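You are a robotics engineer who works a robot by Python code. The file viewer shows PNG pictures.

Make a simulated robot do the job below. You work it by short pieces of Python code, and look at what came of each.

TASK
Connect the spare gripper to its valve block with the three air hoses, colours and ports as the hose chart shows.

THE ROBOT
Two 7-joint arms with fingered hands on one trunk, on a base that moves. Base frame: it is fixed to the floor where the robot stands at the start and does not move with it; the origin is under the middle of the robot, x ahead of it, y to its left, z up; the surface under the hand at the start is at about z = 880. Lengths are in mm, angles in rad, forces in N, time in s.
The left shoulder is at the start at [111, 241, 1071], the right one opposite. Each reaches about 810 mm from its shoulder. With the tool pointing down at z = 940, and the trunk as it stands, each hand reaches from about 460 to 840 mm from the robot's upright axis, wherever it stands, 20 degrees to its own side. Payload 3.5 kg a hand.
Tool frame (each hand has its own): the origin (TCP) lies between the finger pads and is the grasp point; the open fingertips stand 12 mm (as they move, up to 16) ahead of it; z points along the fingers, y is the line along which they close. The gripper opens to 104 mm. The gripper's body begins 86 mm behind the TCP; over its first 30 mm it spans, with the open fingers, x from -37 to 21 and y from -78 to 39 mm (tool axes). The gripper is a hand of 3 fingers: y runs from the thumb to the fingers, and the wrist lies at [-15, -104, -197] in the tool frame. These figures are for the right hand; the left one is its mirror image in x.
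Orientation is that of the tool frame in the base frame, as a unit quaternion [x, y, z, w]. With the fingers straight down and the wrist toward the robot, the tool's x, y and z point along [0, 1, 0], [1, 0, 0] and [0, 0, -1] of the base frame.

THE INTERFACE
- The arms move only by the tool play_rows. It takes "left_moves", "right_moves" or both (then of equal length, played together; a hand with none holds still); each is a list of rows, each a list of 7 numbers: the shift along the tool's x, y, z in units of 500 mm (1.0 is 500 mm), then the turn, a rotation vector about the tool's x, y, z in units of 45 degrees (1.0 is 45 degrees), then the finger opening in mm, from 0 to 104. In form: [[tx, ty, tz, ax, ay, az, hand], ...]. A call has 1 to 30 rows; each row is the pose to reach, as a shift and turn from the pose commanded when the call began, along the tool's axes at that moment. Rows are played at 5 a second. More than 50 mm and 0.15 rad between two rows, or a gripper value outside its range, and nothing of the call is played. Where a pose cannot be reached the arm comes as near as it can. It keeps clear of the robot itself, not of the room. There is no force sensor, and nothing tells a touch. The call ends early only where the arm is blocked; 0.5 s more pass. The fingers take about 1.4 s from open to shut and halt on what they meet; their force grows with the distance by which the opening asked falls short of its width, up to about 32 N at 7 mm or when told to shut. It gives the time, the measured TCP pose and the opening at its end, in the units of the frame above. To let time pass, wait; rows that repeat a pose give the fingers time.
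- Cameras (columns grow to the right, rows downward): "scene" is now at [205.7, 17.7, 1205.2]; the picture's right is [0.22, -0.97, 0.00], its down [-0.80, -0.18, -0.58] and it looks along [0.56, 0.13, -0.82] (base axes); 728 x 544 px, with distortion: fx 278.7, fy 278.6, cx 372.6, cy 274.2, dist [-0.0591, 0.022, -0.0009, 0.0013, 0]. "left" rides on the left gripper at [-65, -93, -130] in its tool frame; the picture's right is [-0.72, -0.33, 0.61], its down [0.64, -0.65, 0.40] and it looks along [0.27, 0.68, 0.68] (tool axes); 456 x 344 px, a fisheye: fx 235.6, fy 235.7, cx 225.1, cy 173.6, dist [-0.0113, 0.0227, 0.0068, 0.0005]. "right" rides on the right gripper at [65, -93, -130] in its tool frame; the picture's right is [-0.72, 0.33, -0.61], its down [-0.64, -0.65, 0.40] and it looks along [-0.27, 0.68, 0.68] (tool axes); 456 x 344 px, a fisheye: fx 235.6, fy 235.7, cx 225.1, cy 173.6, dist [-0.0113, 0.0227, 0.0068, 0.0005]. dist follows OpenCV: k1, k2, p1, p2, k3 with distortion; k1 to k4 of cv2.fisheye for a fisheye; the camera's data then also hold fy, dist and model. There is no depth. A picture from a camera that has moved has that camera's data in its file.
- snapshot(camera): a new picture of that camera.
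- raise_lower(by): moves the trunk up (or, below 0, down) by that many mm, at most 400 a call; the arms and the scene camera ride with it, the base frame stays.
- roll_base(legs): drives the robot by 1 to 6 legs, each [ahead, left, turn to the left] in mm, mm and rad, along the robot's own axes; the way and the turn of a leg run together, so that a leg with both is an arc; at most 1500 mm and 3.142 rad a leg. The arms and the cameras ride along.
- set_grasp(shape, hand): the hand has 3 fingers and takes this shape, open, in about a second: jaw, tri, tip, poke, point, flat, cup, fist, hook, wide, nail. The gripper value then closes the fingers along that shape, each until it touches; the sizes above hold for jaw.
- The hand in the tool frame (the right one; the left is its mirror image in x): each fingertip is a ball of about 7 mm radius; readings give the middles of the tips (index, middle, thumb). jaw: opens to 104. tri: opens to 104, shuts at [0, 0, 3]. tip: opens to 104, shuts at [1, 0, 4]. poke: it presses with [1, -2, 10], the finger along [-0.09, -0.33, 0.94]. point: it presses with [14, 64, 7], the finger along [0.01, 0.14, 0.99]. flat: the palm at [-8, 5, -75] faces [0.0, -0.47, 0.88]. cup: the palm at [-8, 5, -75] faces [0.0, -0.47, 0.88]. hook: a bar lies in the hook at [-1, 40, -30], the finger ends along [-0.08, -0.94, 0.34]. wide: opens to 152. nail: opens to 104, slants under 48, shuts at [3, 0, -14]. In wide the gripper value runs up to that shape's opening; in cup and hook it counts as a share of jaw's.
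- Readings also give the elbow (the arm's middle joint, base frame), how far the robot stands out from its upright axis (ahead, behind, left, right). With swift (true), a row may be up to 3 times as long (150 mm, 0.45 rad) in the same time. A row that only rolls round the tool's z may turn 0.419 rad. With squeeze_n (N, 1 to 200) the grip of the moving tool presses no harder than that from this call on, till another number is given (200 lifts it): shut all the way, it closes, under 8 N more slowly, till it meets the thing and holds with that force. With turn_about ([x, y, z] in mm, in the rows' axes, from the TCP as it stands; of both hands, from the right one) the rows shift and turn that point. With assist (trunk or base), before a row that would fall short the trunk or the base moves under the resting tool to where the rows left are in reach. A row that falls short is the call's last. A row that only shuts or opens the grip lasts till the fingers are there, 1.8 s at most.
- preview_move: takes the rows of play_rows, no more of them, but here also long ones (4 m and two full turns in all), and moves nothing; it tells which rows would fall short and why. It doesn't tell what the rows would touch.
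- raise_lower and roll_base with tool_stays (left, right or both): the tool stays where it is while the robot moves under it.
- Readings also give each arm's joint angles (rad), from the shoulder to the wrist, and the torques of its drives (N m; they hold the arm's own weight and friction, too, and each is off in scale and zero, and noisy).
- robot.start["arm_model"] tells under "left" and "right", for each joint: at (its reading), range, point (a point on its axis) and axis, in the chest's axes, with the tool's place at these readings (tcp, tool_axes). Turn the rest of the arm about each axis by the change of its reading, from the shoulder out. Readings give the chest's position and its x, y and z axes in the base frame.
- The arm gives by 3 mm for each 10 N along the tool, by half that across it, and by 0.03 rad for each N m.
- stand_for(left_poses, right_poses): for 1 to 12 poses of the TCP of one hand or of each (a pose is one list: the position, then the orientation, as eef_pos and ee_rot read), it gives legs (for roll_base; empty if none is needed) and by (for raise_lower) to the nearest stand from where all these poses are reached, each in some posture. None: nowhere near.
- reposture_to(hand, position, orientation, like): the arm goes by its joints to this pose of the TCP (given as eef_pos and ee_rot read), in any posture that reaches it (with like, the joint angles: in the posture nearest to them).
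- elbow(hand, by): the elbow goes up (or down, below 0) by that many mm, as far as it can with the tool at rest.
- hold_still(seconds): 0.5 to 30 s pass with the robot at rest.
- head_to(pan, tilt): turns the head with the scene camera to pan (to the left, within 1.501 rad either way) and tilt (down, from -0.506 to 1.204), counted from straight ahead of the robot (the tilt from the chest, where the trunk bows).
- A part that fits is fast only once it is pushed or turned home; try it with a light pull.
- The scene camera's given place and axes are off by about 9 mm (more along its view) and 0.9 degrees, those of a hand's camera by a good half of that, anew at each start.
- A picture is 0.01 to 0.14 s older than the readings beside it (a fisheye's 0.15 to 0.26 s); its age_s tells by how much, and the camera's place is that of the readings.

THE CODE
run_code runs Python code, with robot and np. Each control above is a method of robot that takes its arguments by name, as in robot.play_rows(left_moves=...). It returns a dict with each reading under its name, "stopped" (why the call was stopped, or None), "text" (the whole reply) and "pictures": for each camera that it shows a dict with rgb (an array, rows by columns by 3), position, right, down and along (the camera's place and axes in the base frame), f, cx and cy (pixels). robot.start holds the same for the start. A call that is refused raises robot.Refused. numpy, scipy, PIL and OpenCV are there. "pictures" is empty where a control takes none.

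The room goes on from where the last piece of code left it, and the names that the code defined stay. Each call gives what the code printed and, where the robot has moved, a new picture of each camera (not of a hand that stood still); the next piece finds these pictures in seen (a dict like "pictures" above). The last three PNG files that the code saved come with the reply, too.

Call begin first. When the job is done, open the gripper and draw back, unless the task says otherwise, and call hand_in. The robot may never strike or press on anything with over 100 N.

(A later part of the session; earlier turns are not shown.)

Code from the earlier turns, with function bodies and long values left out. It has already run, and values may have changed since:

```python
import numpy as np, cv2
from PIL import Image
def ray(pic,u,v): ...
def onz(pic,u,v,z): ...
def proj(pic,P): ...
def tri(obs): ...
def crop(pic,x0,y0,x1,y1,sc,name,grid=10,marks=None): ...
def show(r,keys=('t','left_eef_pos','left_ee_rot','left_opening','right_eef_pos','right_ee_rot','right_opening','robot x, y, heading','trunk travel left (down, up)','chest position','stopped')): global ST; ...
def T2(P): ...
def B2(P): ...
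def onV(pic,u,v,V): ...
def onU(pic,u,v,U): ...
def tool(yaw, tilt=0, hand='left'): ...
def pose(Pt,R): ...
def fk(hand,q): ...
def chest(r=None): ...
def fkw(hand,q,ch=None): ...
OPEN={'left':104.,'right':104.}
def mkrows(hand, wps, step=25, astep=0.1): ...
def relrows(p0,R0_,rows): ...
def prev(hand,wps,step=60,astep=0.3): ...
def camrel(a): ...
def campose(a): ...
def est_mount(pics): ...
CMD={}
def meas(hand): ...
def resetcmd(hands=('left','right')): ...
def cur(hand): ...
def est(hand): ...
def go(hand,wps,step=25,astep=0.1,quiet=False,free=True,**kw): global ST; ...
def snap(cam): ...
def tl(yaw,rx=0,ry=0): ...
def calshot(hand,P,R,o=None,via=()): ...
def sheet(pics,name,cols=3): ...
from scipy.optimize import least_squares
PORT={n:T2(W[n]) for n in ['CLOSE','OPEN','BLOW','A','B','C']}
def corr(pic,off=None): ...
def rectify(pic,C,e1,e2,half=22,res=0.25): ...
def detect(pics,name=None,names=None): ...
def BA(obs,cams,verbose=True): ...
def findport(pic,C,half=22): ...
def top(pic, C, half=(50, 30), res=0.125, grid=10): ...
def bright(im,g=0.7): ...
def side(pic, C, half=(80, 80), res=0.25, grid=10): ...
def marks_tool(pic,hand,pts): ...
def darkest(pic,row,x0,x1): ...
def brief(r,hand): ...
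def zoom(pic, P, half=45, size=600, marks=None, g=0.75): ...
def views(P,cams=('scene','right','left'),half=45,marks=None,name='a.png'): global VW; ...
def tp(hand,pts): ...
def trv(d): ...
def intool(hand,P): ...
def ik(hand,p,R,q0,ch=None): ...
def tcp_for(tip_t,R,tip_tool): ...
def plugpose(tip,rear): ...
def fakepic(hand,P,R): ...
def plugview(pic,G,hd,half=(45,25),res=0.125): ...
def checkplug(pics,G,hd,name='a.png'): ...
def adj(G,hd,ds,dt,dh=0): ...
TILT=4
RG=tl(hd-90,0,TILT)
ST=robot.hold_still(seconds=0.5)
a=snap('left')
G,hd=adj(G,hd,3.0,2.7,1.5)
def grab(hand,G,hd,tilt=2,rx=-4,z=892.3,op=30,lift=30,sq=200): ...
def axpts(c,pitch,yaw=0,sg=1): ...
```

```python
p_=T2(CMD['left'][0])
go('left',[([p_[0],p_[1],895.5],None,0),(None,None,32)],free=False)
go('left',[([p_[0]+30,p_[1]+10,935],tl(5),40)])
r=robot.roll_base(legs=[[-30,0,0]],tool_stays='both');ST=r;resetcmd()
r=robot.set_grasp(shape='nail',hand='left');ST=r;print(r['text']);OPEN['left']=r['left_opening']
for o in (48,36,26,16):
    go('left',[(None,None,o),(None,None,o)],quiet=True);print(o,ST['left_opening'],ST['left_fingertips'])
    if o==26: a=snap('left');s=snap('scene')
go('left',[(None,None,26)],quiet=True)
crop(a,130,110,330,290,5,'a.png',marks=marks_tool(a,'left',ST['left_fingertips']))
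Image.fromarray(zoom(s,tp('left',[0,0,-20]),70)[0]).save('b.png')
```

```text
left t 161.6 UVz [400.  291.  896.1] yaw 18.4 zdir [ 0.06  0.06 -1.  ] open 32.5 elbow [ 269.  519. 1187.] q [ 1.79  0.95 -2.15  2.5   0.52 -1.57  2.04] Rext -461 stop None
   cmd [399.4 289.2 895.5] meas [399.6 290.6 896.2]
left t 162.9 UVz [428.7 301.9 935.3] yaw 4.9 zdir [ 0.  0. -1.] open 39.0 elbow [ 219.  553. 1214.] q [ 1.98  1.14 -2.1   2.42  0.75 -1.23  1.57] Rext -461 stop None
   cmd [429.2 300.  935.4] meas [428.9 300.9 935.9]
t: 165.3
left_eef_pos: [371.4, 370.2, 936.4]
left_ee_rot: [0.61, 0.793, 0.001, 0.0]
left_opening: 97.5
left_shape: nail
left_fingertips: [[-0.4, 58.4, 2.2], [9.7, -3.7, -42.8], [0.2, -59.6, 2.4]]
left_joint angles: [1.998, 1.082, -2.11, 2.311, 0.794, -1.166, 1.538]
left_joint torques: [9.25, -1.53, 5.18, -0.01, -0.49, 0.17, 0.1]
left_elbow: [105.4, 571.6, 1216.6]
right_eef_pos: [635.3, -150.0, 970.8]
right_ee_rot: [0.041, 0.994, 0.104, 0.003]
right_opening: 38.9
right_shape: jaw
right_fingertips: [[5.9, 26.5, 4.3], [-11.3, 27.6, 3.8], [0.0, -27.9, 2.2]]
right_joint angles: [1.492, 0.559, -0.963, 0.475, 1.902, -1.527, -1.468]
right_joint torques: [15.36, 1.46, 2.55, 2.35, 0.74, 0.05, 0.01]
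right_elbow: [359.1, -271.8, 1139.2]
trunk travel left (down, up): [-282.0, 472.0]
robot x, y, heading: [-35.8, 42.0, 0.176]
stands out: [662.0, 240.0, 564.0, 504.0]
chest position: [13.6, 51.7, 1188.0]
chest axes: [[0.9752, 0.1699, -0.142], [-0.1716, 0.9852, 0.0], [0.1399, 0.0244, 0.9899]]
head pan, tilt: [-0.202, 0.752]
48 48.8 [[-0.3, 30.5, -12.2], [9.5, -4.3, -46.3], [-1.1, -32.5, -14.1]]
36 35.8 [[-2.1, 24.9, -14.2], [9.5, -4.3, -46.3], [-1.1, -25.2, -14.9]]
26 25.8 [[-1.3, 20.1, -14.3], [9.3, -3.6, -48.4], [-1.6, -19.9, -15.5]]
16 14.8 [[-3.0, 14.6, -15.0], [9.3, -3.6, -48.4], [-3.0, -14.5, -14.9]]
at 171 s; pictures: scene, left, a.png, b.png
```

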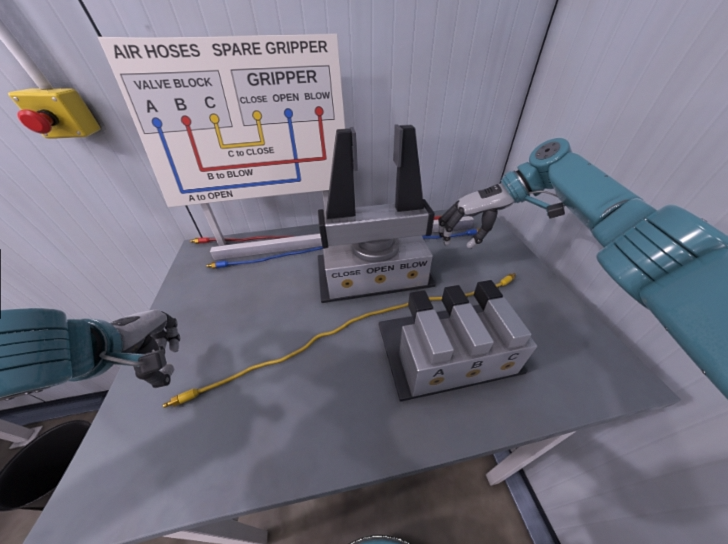

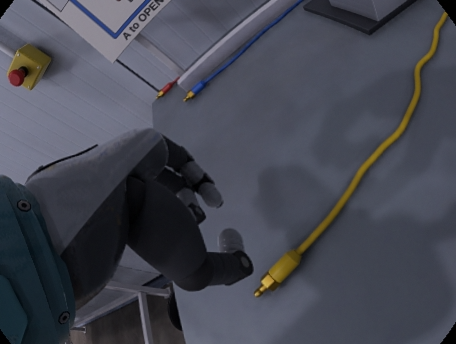

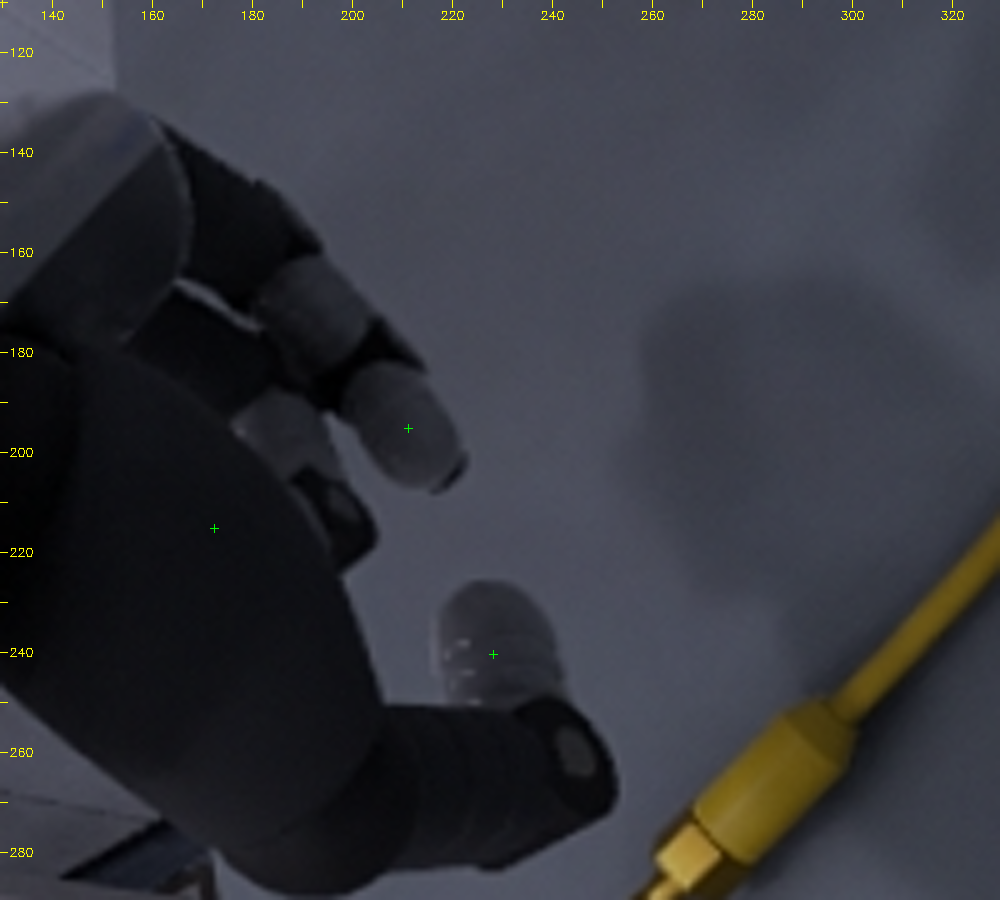

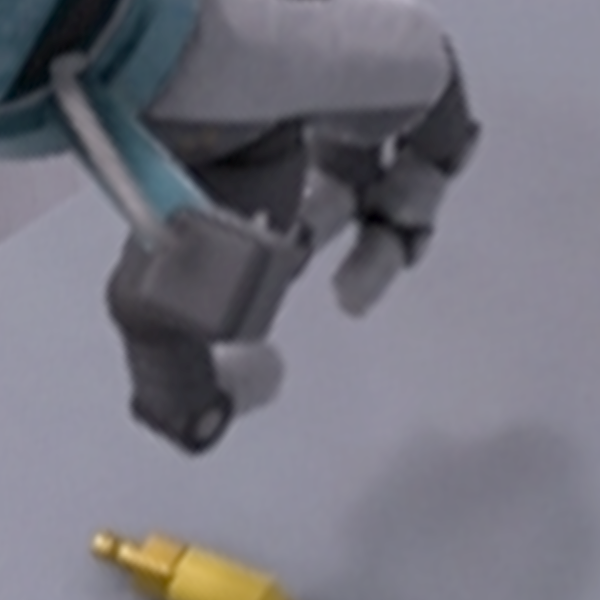

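```python
s=snap('scene');sc=corr(s)
t_,r_=T2(onz(sc,163,406.5,888.5)),T2(onz(sc,199,391,888.5));G,hd,L=plugpose(t_,r_);G[2]=888.5;print(G,hd,L)
a=snap('left');checkplug([a,s],G,hd)
```

```text
[392.466 288.789 888.5  ] 107.52717350718804 54.11353034184672
at 171 s; pictures: a.png
```

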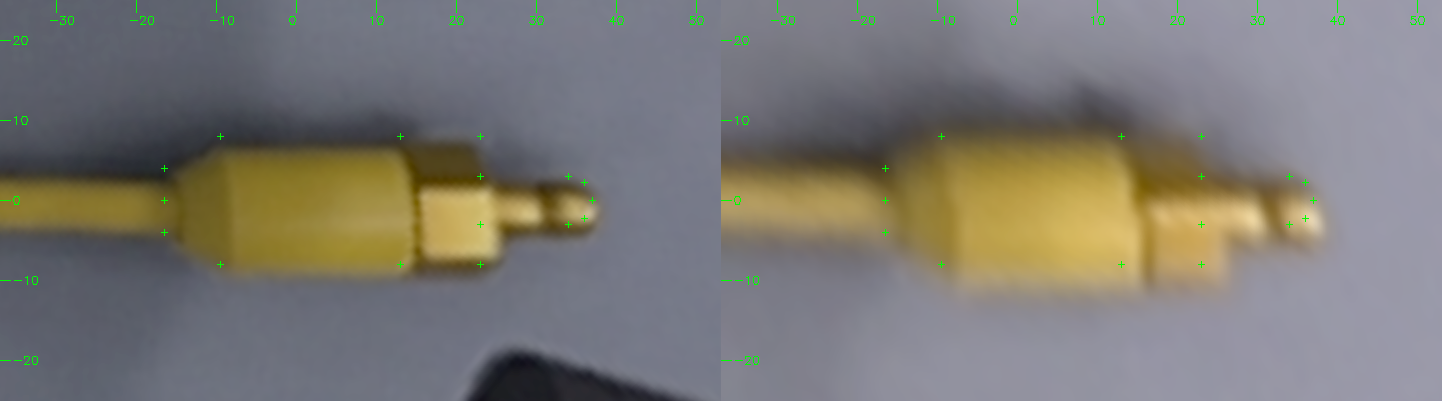

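```python
G,hd=adj(G,hd,0.5,-1.3,0)
PIN=np.array([-2.5,0,-15.])
RG=tl(hd-90,0,10);Gp=adj(G,hd,-1,0)[0]
def at(z): return tcp_for([Gp[0],Gp[1],z],RG,PIN)
go('left',[(at(915),RG,27)],step=12)
for z in (897,893,891,889.5):
    go('left',[(at(z),RG,27)],step=8,free=False,quiet=True)
    pm,Rm=meas('left');print(z,T2(pm+Rm.apply(PIN)).round(1),ST['left_fingertips'],ST['left_joint torques'],ST['stopped'])
views(tp('left',[5,0,-15]),cams=('scene','left'))
```

```text
left t 172.7 UVz [391.6 294.2 902.1] yaw 17.5 zdir [-0.05  0.16 -0.99] open 25.9 elbow [ 260.  501. 1209.] q [ 1.88  0.86 -2.12  2.37  0.76 -1.55  1.89] Rext -456 stop None
   cmd [392.2 293.6 900.8] meas [391.7 293.7 901.7]
897 [395.1 289.3 896.4] [[-2.7, 20.5, -13.5], [9.3, -3.6, -48.4], [-1.8, -21.1, -14.8]] [9.77, -0.72, 4.43, 0.13, -0.49, -0.09, 0.09] None
893 [395.2 289.9 892. ] [[-2.7, 20.5, -13.5], [9.3, -3.6, -48.4], [-1.8, -21.1, -14.8]] [9.93, -0.51, 4.34, 0.54, -0.57, -0.12, 0.17] None
891 [394.9 289.4 891.3] [[-2.7, 20.5, -13.5], [9.3, -3.6, -48.4], [-1.8, -21.1, -14.8]] [9.7, -0.86, 4.46, 0.33, -0.39, -0.11, 0.06] None
889.5 [393.8 290.  888.9] [[-2.7, 20.5, -13.5], [9.3, -3.6, -48.4], [-1.8, -21.1, -14.8]] [9.87, -0.3, 4.15, 0.92, -0.56, -0.17, 0.2] None
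at 176 s; pictures: scene, left, a.png
```

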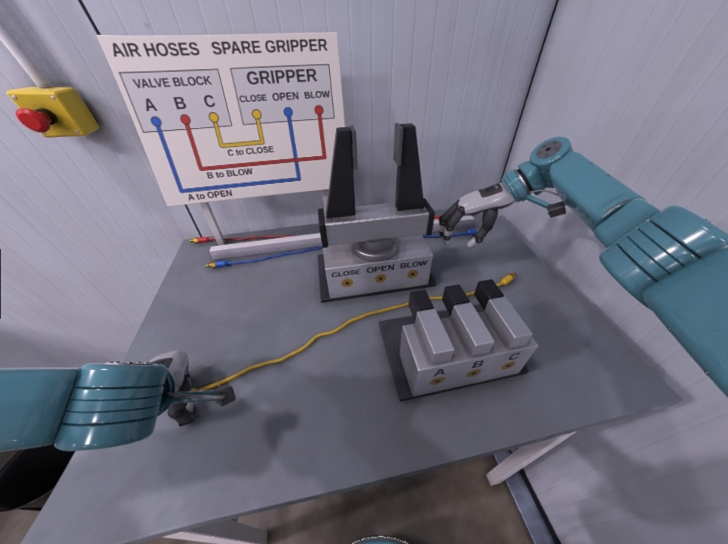

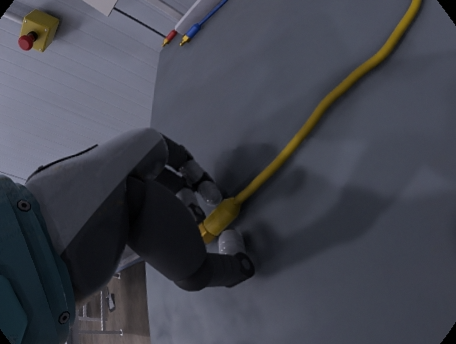

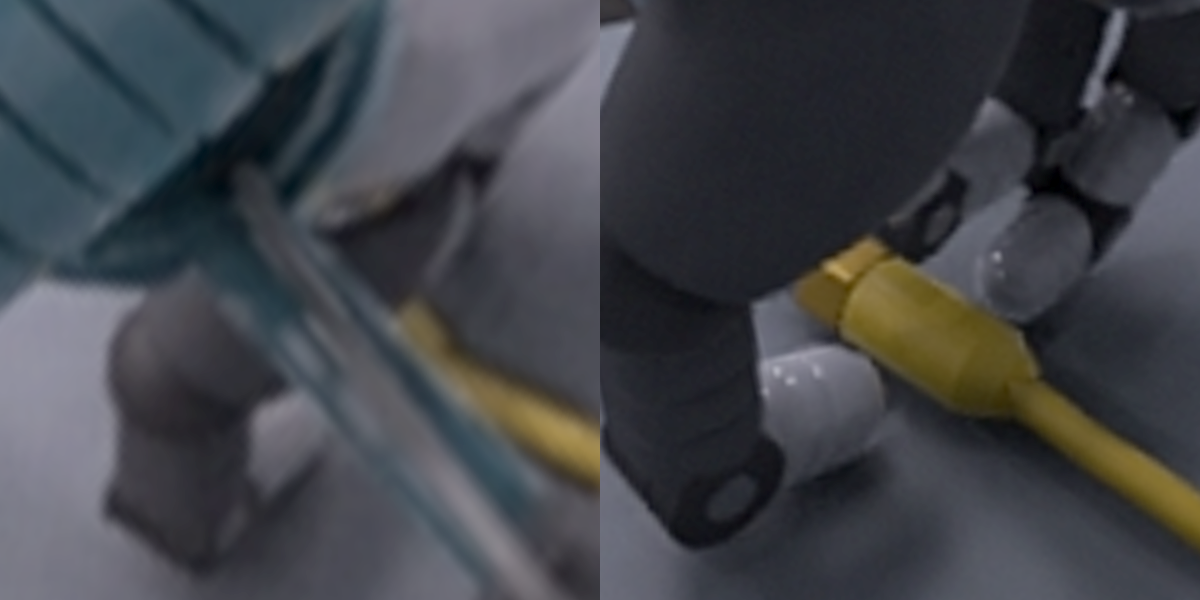

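```python
tq0=np.array(ST['left_joint torques'])
for z in (888,886.5,885):
    go('left',[(at(z),RG,27)],step=8,free=False,quiet=True)
    pm,Rm=meas('left');print(z,T2(pm+Rm.apply(PIN)).round(1),ST['left_fingertips'],ST['left_joint torques'],ST['stopped'])
    if ST['left_joint torques'][0]<tq0[0]-0.9: break
go('left',[(None,None,0),(None,None,0)],free=False,squeeze_n=6)
print(ST['left_fingertips']);a0=snap('left');z0=zoom(a0,tp('left',[5,0,-15]))[0]
go('left',[(at(915),None)],step=8);print(ST['left_fingertips'])
a1=snap('left');z1=zoom(a1,tp('left',[5,0,-15]))[0]
Image.fromarray(np.hstack([z0,z1])).save('a.png')
```

```text
888 [394.1 289.  888.9] [[-2.7, 20.5, -13.5], [9.3, -3.6, -48.4], [-1.8, -21.1, -14.8]] [8.98, -0.33, 3.65, 0.52, -0.38, 0.18, 0.15] None
886.5 [394.  289.4 887.9] [[-2.7, 20.5, -13.5], [9.3, -3.6, -48.4], [-1.8, -21.1, -14.8]] [8.12, -0.45, 3.39, 0.41, -0.2, 0.29, 0.1] None
left t 177.8 UVz [393.8 294.3 874.3] yaw 17.5 zdir [-0.05  0.16 -0.99] open 12.1 elbow [ 265.  494. 1192.] q [ 1.83  0.83 -2.16  2.33  0.69 -1.52  1.93] Rext -455 stop None
   cmd [392.3 293.5 872.2] meas [394.3 293.7 874.3]
[[-2.6, 12.0, -13.3], [9.3, -3.6, -48.4], [-2.1, -14.5, -14.8]]
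left t 179.0 UVz [392.6 292.4 899.6] yaw 17.5 zdir [-0.05  0.16 -0.99] open 10.4 elbow [ 260.  496. 1206.] q [ 1.88  0.85 -2.12  2.37  0.77 -1.55  1.89] Rext -455 stop None
   cmd [392.4 293.4 900.6] meas [393.  292.1 899.8]
[[-2.5, 12.2, -14.2], [9.0, -2.3, -53.5], [-3.5, -14.2, -14.4]]
at 179 s; pictures: scene, left, a.png
```

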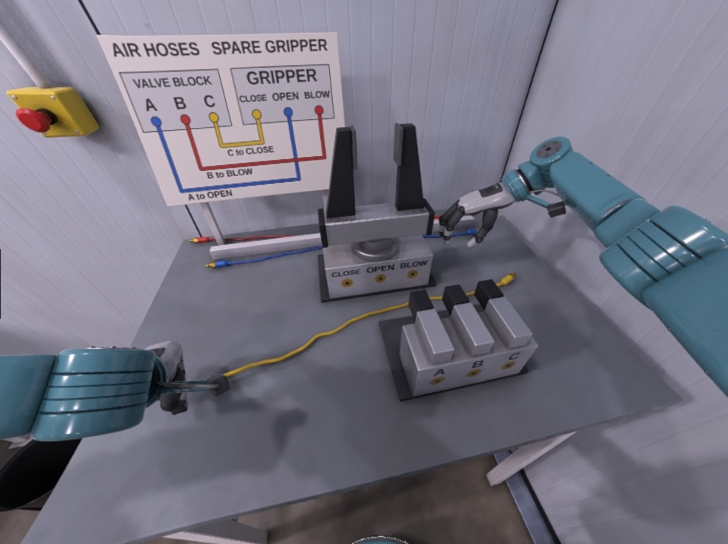

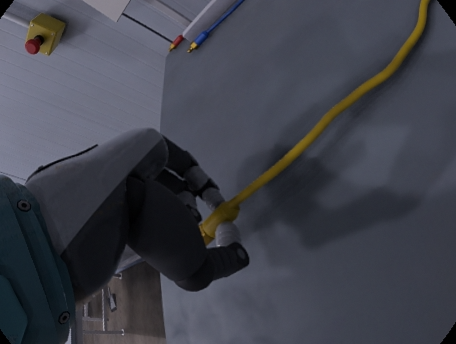

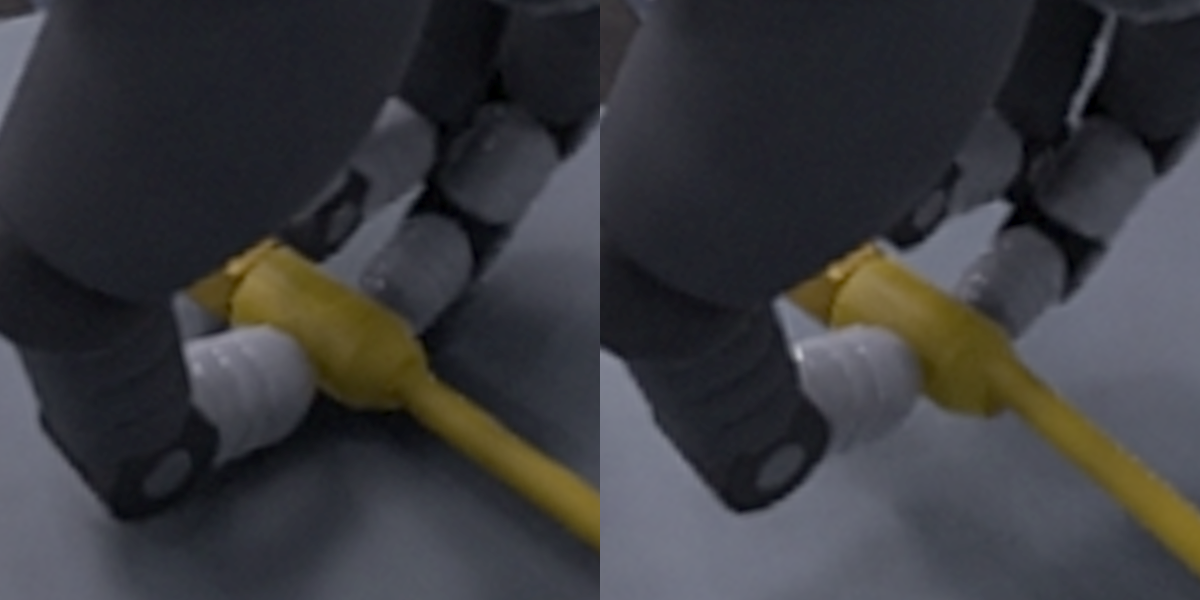

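```python
zs=[]
for sq in (12,20,200):
    go('left',[(None,None,0)]*4,squeeze_n=sq,quiet=True);print(sq,ST['t'],ST['left_opening'],ST['left_fingertips'])
    zs.append(zoom(snap('left'),tp('left',[5,0,-15]),40,500)[0])
ST=robot.hold_still(seconds=8);print(ST['t'],ST['left_opening'],ST['left_fingertips'])
zs.append(zoom(snap('left'),tp('left',[5,0,-15]),40,500)[0])
Image.fromarray(np.hstack(zs)).save('a.png')
```

```text
12 179.8 9.9 [[-3.5, 11.4, -13.7], [9.3, -3.1, -57.1], [-2.0, -14.6, -15.5]]
20 180.7 9.4 [[-3.5, 11.4, -13.7], [9.2, -1.3, -58.8], [-3.1, -13.6, -15.7]]
200 181.6 8.9 [[-3.7, 9.6, -13.5], [9.2, -1.3, -58.8], [-1.6, -13.7, -14.5]]
189.6 8.9 [[-3.7, 9.6, -13.5], [9.2, -1.3, -58.8], [-1.6, -13.7, -14.5]]
at 190 s; pictures: scene, a.png
```

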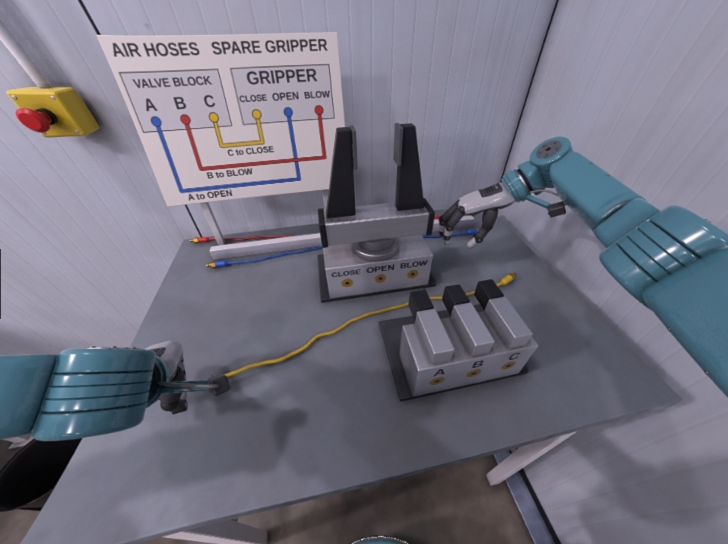

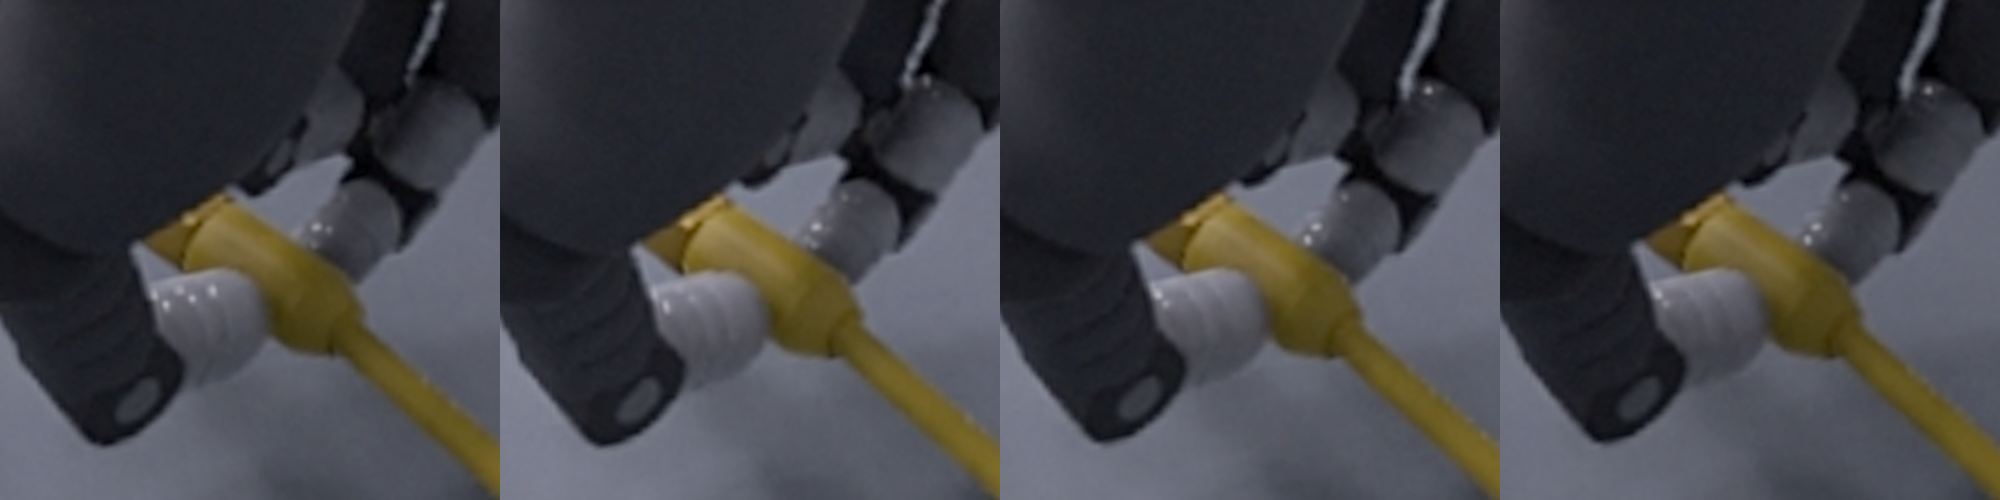

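```python
PIN=np.array([-2.7,-2,-14.5])
def pin_to(P,yaw,tilt=10,hand='left'):
    R=tl(yaw,0,tilt if hand=='left' else -tilt);return (tcp_for(P,R,PIN),R)
wp=[pin_to([430,240,930],-10),pin_to([450,130,935],-55),pin_to([475,40,935],-90),pin_to([495,0.5,930],-90.6)]
prev('left',wp+[pin_to([540,0.5,930],-90.6)])
go('left',wp,step=18)
print(ST['left_fingertips'])
views(tp('left',[15,0,-12]),marks=list(tp('left',axpts(PIN+[1,0,0],10)))+[PORT['CLOSE']])
```

```text
10 every row is in reach
left fingertips at the last pose, as now bent (base frame): [[533.0, 83.0, 928.0], [536.0, 96.0, 975.0], [531.0, 107.0, 930.0]]
left t 194.7 UVz [500.4  -2.  914.6] yaw -90.5 zdir [ 0.17 -0.   -0.99] open 7.7 elbow [ 344.  332. 1189.] q [ 1.76  0.24 -1.89  1.38  1.91 -0.64 -0.65] Rext -455 stop None
   cmd [500.2  -1.6 916.1] meas [500.5  -1.5 915.1]
[[-2.9, 9.8, -13.0], [9.2, -1.3, -58.8], [-3.1, -12.7, -15.0]]
at 195 s; pictures: scene, left, a.png
```

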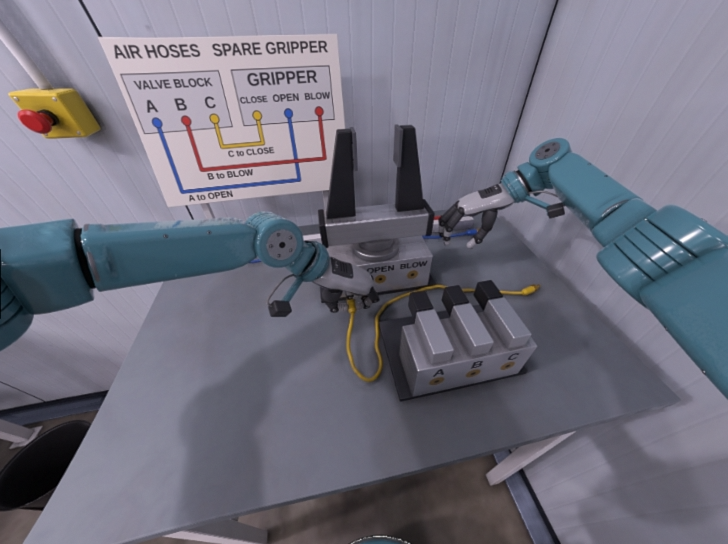

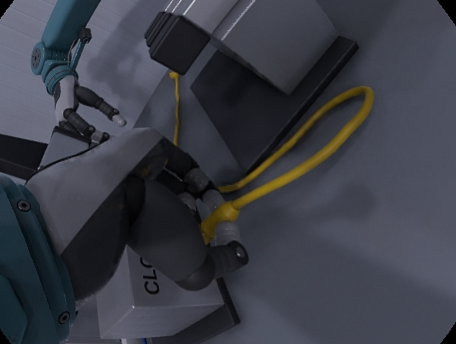

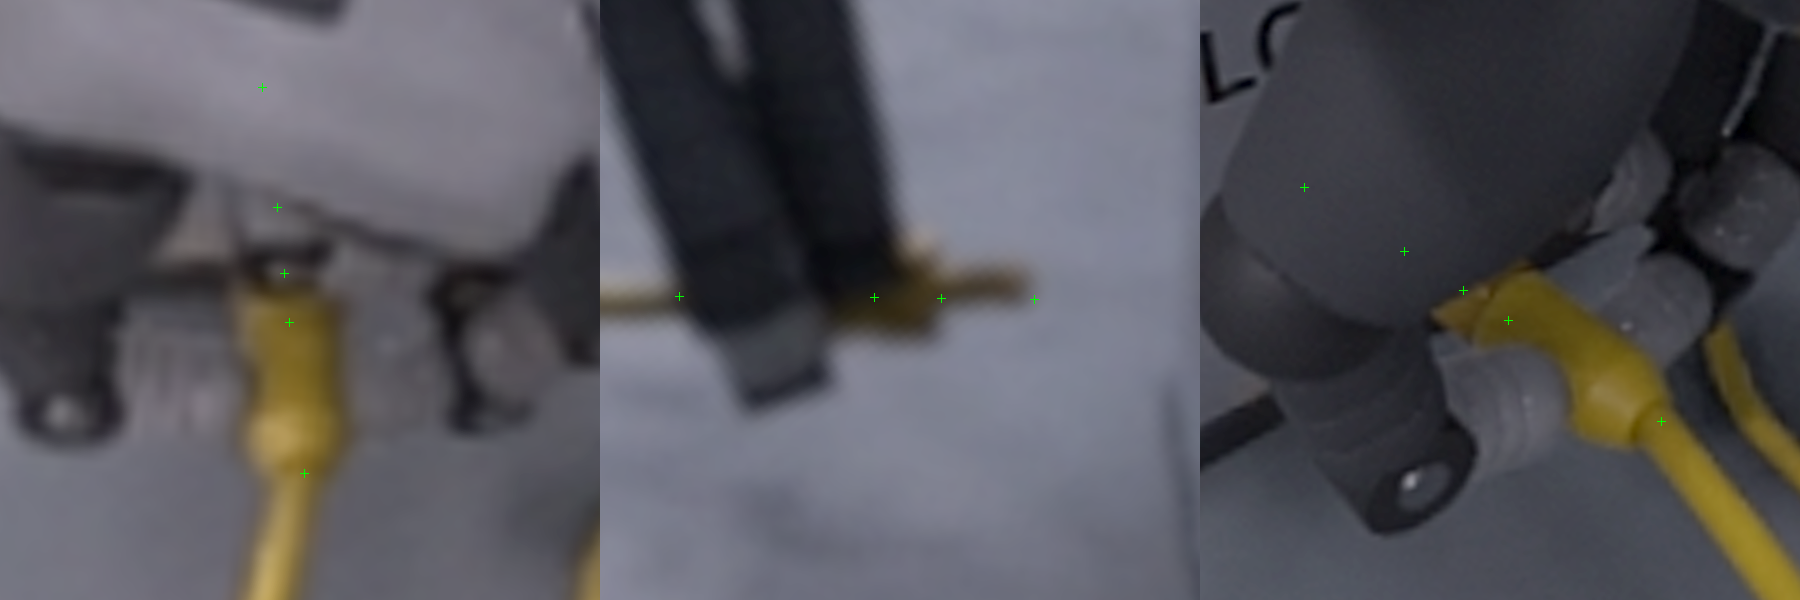

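```python
def fitplug(obsd,hand,x0=None):
    # s measured from the tip (0) backward; obsd: cam -> list of (s or None,x,y)
    def model(x):
        d=np.array([np.cos(x[3])*np.cos(x[4]),np.sin(x[3])*np.cos(x[4]),np.sin(x[4])]);return x[:3],d
    def res(x):
        t,d=model(x);e=[]
        for c,l in obsd.items():
            topx=VW[c][1];w=dict(scene=1/4.,right=1/4.,left=1/3.)[c]
            a,b=topx(np.array([t,t-d*53.5]));n=np.array([-(b-a)[1],(b-a)[0]]);n/=np.linalg.norm(n)
            for s_,x_,y_ in l:
                if s_ is None: e.append(w*(np.array([x_,y_])-a)@n)
                else: e+=list(w*(topx(t-d*s_)[0]-[x_,y_]))
        return np.array(e+[x[3]/0.3,x[4]/0.3])
    x0=np.array(list(tp(hand,PIN)+[38,0,0])+[0,0]) if x0 is None else x0
    s=least_squares(res,x0,x_scale=[1,1,1,.02,.02]);t,d=model(s.x);sd=np.sqrt(np.diag(np.linalg.inv(s.jac.T@s.jac)))
    p_,R_=est(hand)
    print('tip',t.round(1),'+-',sd[:3].round(1),'yaw,pitch',np.degrees(s.x[3:]).round(1),'+-',np.degrees(sd[3:]).round(1),'res',s.fun[:-2].round(1))
    tt=intool(hand,t);dt=R_.inv().apply(B2(d));print('in tool',tt.round(1),dt.round(3))
    return tt,dt
def drawplug(hand,tt,dt,name='b.png',extra=()):
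    ims=[]
    for c in VW:
        a,topx,topic,_=VW[c];im=VW[c][3].copy();p_,R_=a['hands'][hand]
        t=T2(p_+R_.apply(tt));d=T2(R_.apply(dt));e1=np.cross(d,[0,0,1]);e1/=np.linalg.norm(e1);e2=np.cross(d,e1)
        for s_,r_ in[(0,.5),(3,3),(14,3),(14,8),(24,8),(46.5,8),(53.5,4)]:
            an=np.linspace(0,2*np.pi,30);q=topx(t-d*s_+r_*(np.cos(an)[:,None]*e1+np.sin(an)[:,None]*e2))
            cv2.polylines(im,[q.round().astype(np.int32)],True,(255,0,0),1)
        ims.append(im)
    Image.fromarray(np.hstack(ims)).save(name)
tt,dt=fitplug(dict(scene=[(53.5,294,468),(None,290,300)],left=[(53.5,448,420),(None,310,307)],right=[(0,430,283),(None,340,287)]),'left')
drawplug('left',tt,dt)
```

```text
tip [533.3  -1.9 932.6] +- [0.4 0.7 0.5] yaw,pitch [-4.7  2.1] +- [1. 1.] res [-0.8 -0.1  0.2  1.   0.3 -0.1  1.2  0.4 -0.6]
in tool [ 35.3   0.1 -11.2] [0.988 0.074 0.133]
at 195 s; pictures: b.png
```

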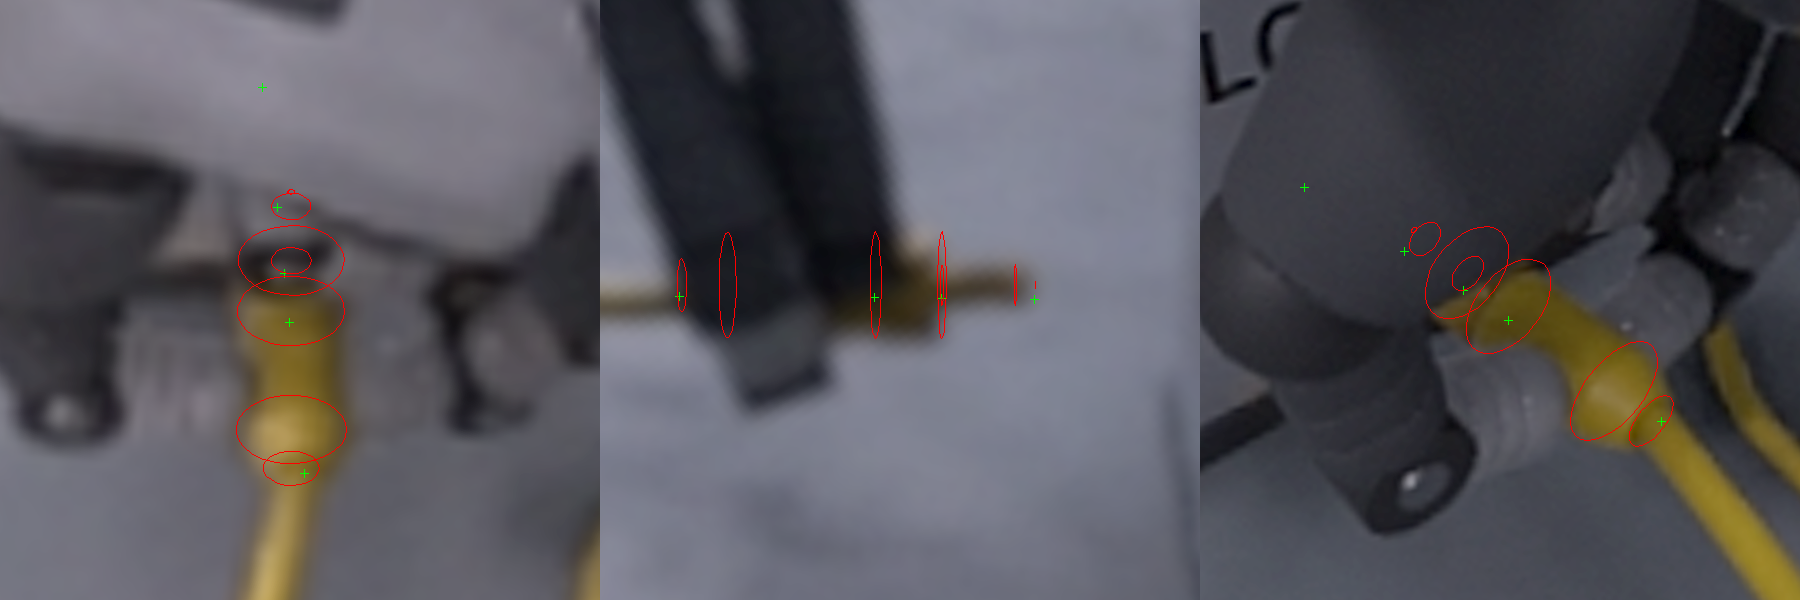

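```python
RI=tl(-87,0,9.5);TIP=tt.copy()
t0=PORT['CLOSE']+[-6,0,0]
go('left',[(tcp_for(t0,RI,TIP),RI)],step=8)
views(PORT['CLOSE']+[-20,0,0],marks=[PORT['CLOSE']],half=40);drawplug('left',tt,dt,'a.png')
a=VW['right'][0];Image.fromarray(np.hstack([zoom(a,PORT[n],25,400,marks=[PORT[n]])[0] for n in('CLOSE','OPEN','BLOW')])).save('b.png')
print(ST['left_fingertips'])
```

```text
left t 195.8 UVz [521.1   0.  911.9] yaw -87.1 zdir [ 0.17  0.01 -0.99] open 8.1 elbow [ 343.  325. 1185.] q [ 1.74  0.2  -1.9   1.29  1.94 -0.63 -0.66] Rext -455 stop None
   cmd [520.8  -1.  912.5] meas [521.   -0.3 912.1]
[[-2.9, 9.8, -13.0], [9.2, -1.3, -58.8], [-3.0, -14.3, -14.9]]
at 196 s; pictures: scene, left, a.png, b.png
```

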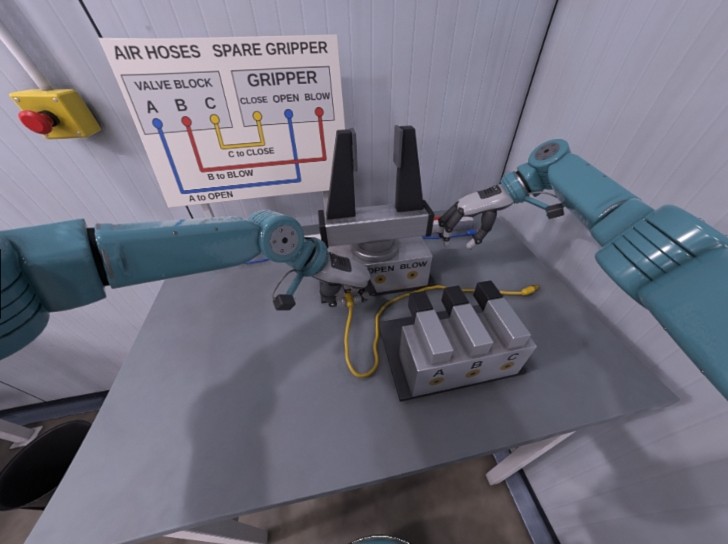

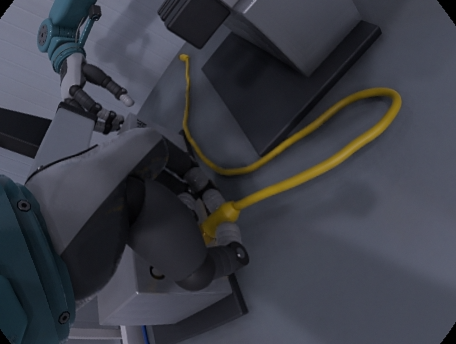

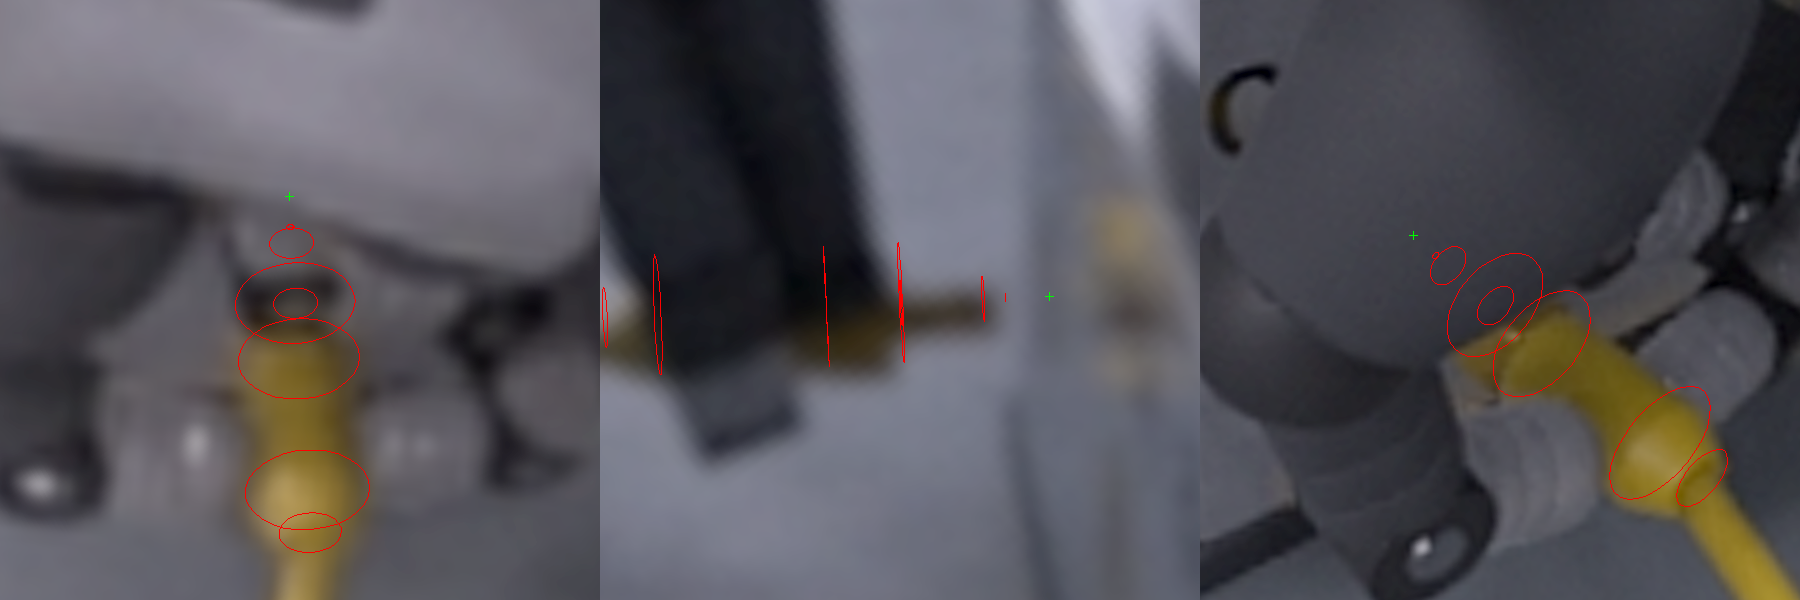

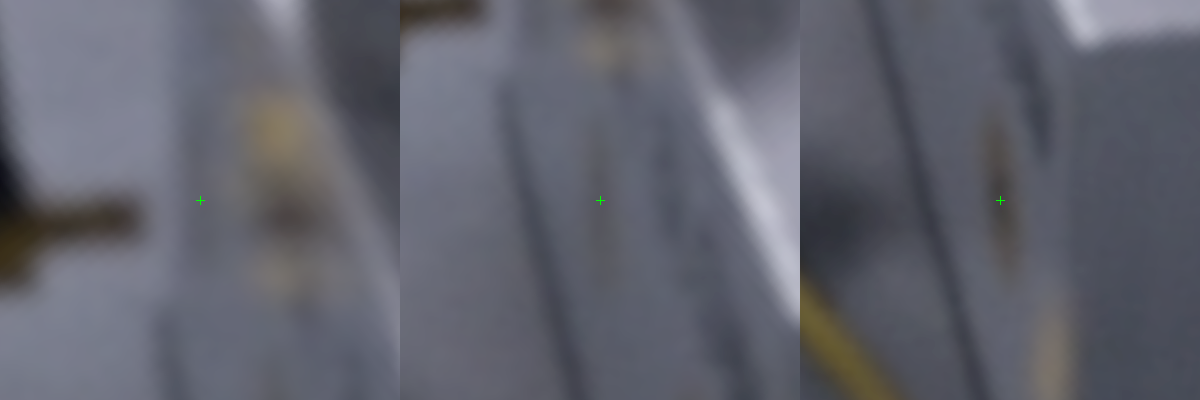

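```python
tt,dt=fitplug(dict(scene=[(53.5,302,546),(None,294,350)],left=[(53.5,495,492),(None,335,345)],right=[(0,400,312),(14,297,320),(None,10,338)]),'left')
drawplug('left',tt,dt)
```

```text
tip [553.7   0.1 927.5] +- [0.3 0.6 0.4] yaw,pitch [-2.9  2.7] +- [0.8 0.7] res [ 0.7 -0.1  1.3  0.6  1.3 -1.   1.1 -0.   0.7 -0.7 -1.5]
in tool [34.8  0.9 -9.5] [0.988 0.101 0.12 ]
at 196 s; pictures: b.png
```

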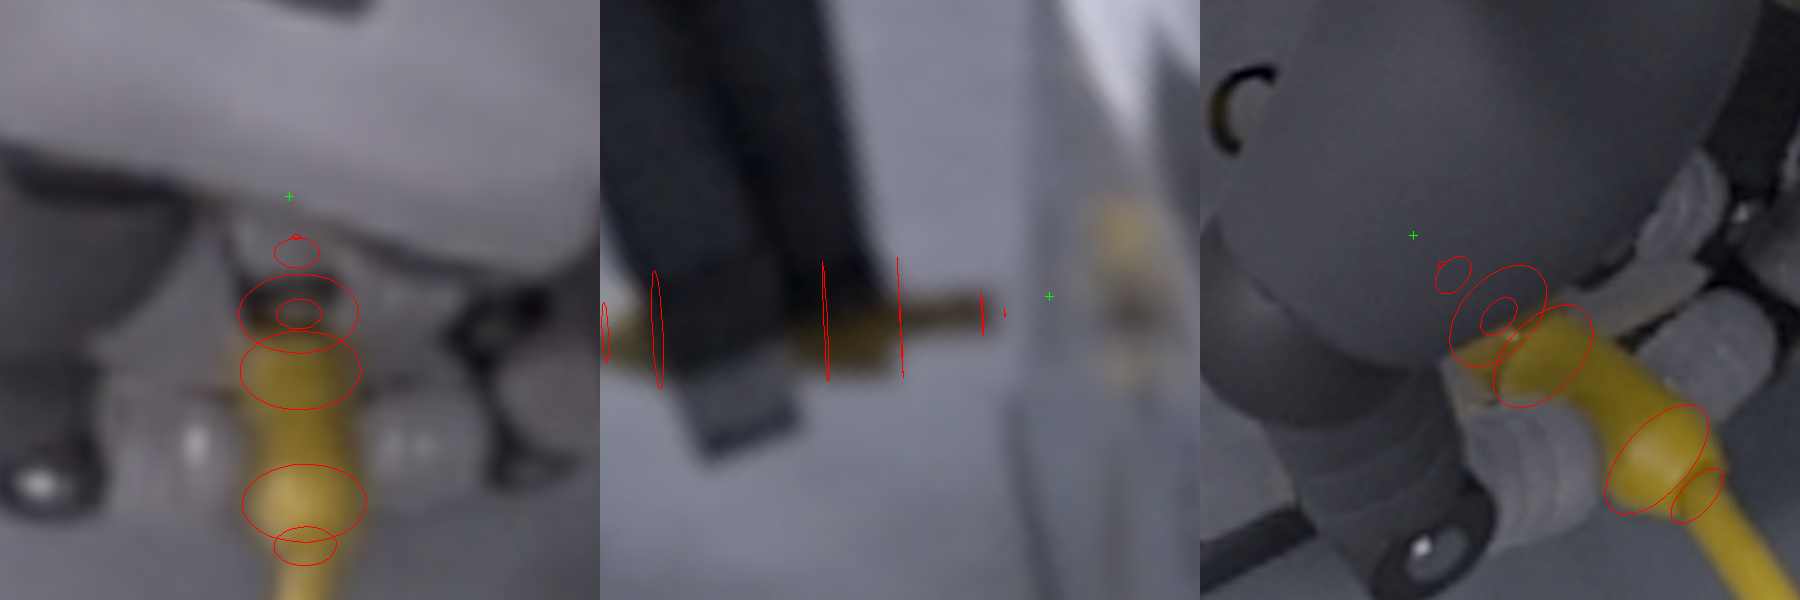

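```python
def rel(hand,d,step=3,**kw):
    kw.setdefault('quiet',True)
    go(hand,[(T2(CMD[hand][0])+np.array(d,float),None)],step=step,free=False,**kw)
    print('cmd',T2(CMD[hand][0]).round(1),'meas-cmd',(T2(meas(hand)[0])-T2(CMD[hand][0])).round(1),'open',ST[hand+'_opening'],ST[hand+'_fingertips'],'tq',ST[hand+'_joint torques'])
rel('left',[2,0.4,2.2]);rel('left',[10,0,0])
views(PORT['CLOSE']+[-20,0,0],marks=[PORT['CLOSE']],half=40);drawplug('left',tt,dt,'a.png')
```

```text
cmd [522.8  -0.6 914.7] meas-cmd [-0.1  0.1 -0.6] open 8.1 [[-2.9, 9.8, -13.0], [9.2, -1.3, -58.8], [-3.0, -14.3, -14.9]] tq [14.35, -0.06, 5.74, -0.96, 0.28, 0.51, 0.11]
cmd [532.8  -0.6 914.7] meas-cmd [-0.4 -0.1 -0.8] open 8.7 [[-4.8, 9.6, -13.8], [9.2, -1.3, -58.8], [-3.0, -14.3, -14.9]] tq [15.94, 0.99, 5.89, -1.84, -0.23, 1.12, 0.06]
at 198 s; pictures: scene, left, a.png
```

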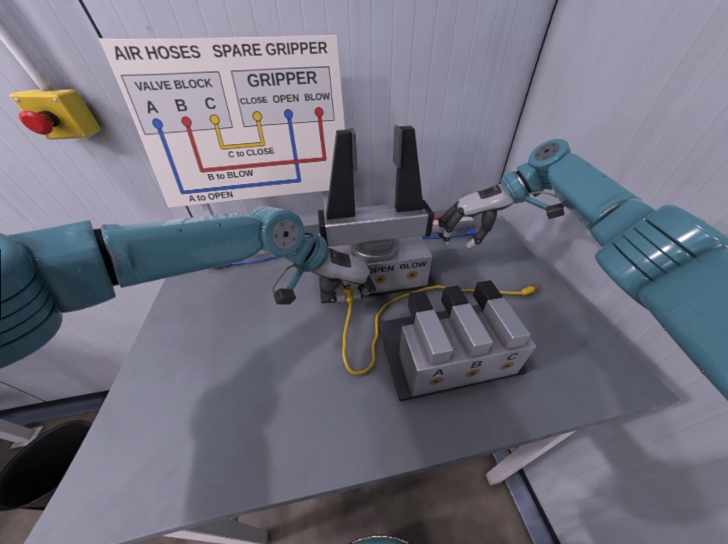

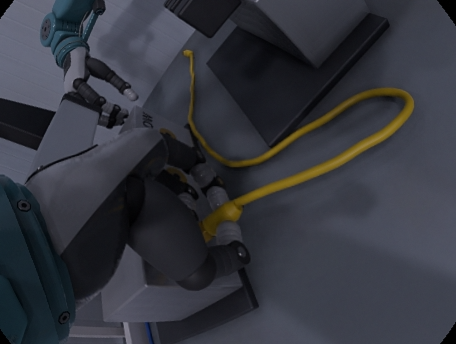

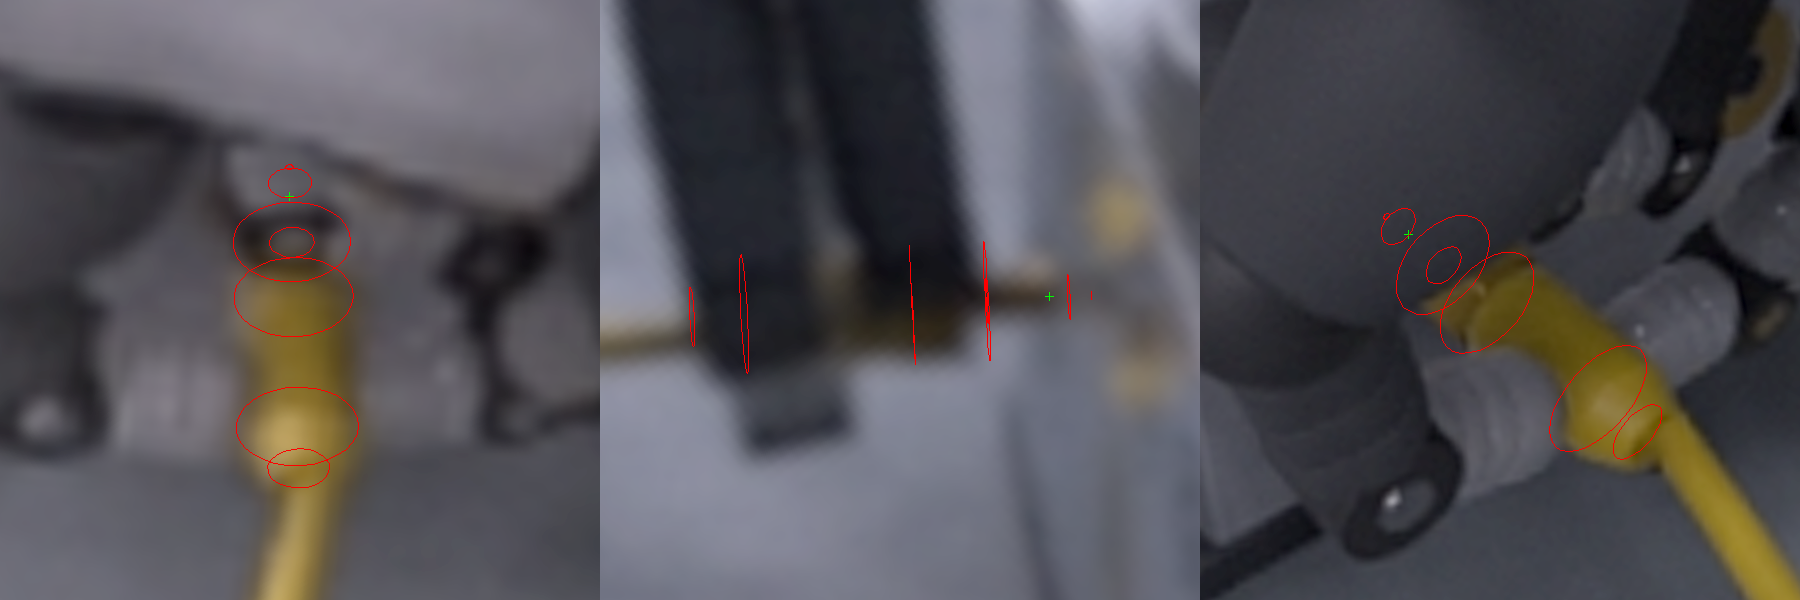

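```python
rel('left',[0,0,2.5]);rel('left',[5,0,0],step=2)
views(PORT['CLOSE']+[-20,0,0],marks=[PORT['CLOSE']],half=40);drawplug('left',tt,dt,'a.png')
```

```text
cmd [532.8  -0.6 917.2] meas-cmd [-2.1 -0.8 -2.4] open 7.9 [[-3.6, 9.3, -14.1], [9.2, -1.3, -58.8], [-2.9, -12.3, -14.5]] tq [16.84, 2.41, 6.03, -2.08, -0.14, 0.88, 0.04]
cmd [537.8  -0.6 917.2] meas-cmd [-2.9 -0.8 -0.7] open 7.9 [[-3.6, 9.3, -14.1], [9.2, -1.3, -58.8], [-2.9, -12.3, -14.5]] tq [17.42, 2.22, 6.12, -2.73, -0.32, 1.03, 0.07]
at 200 s; pictures: scene, left, a.png
```

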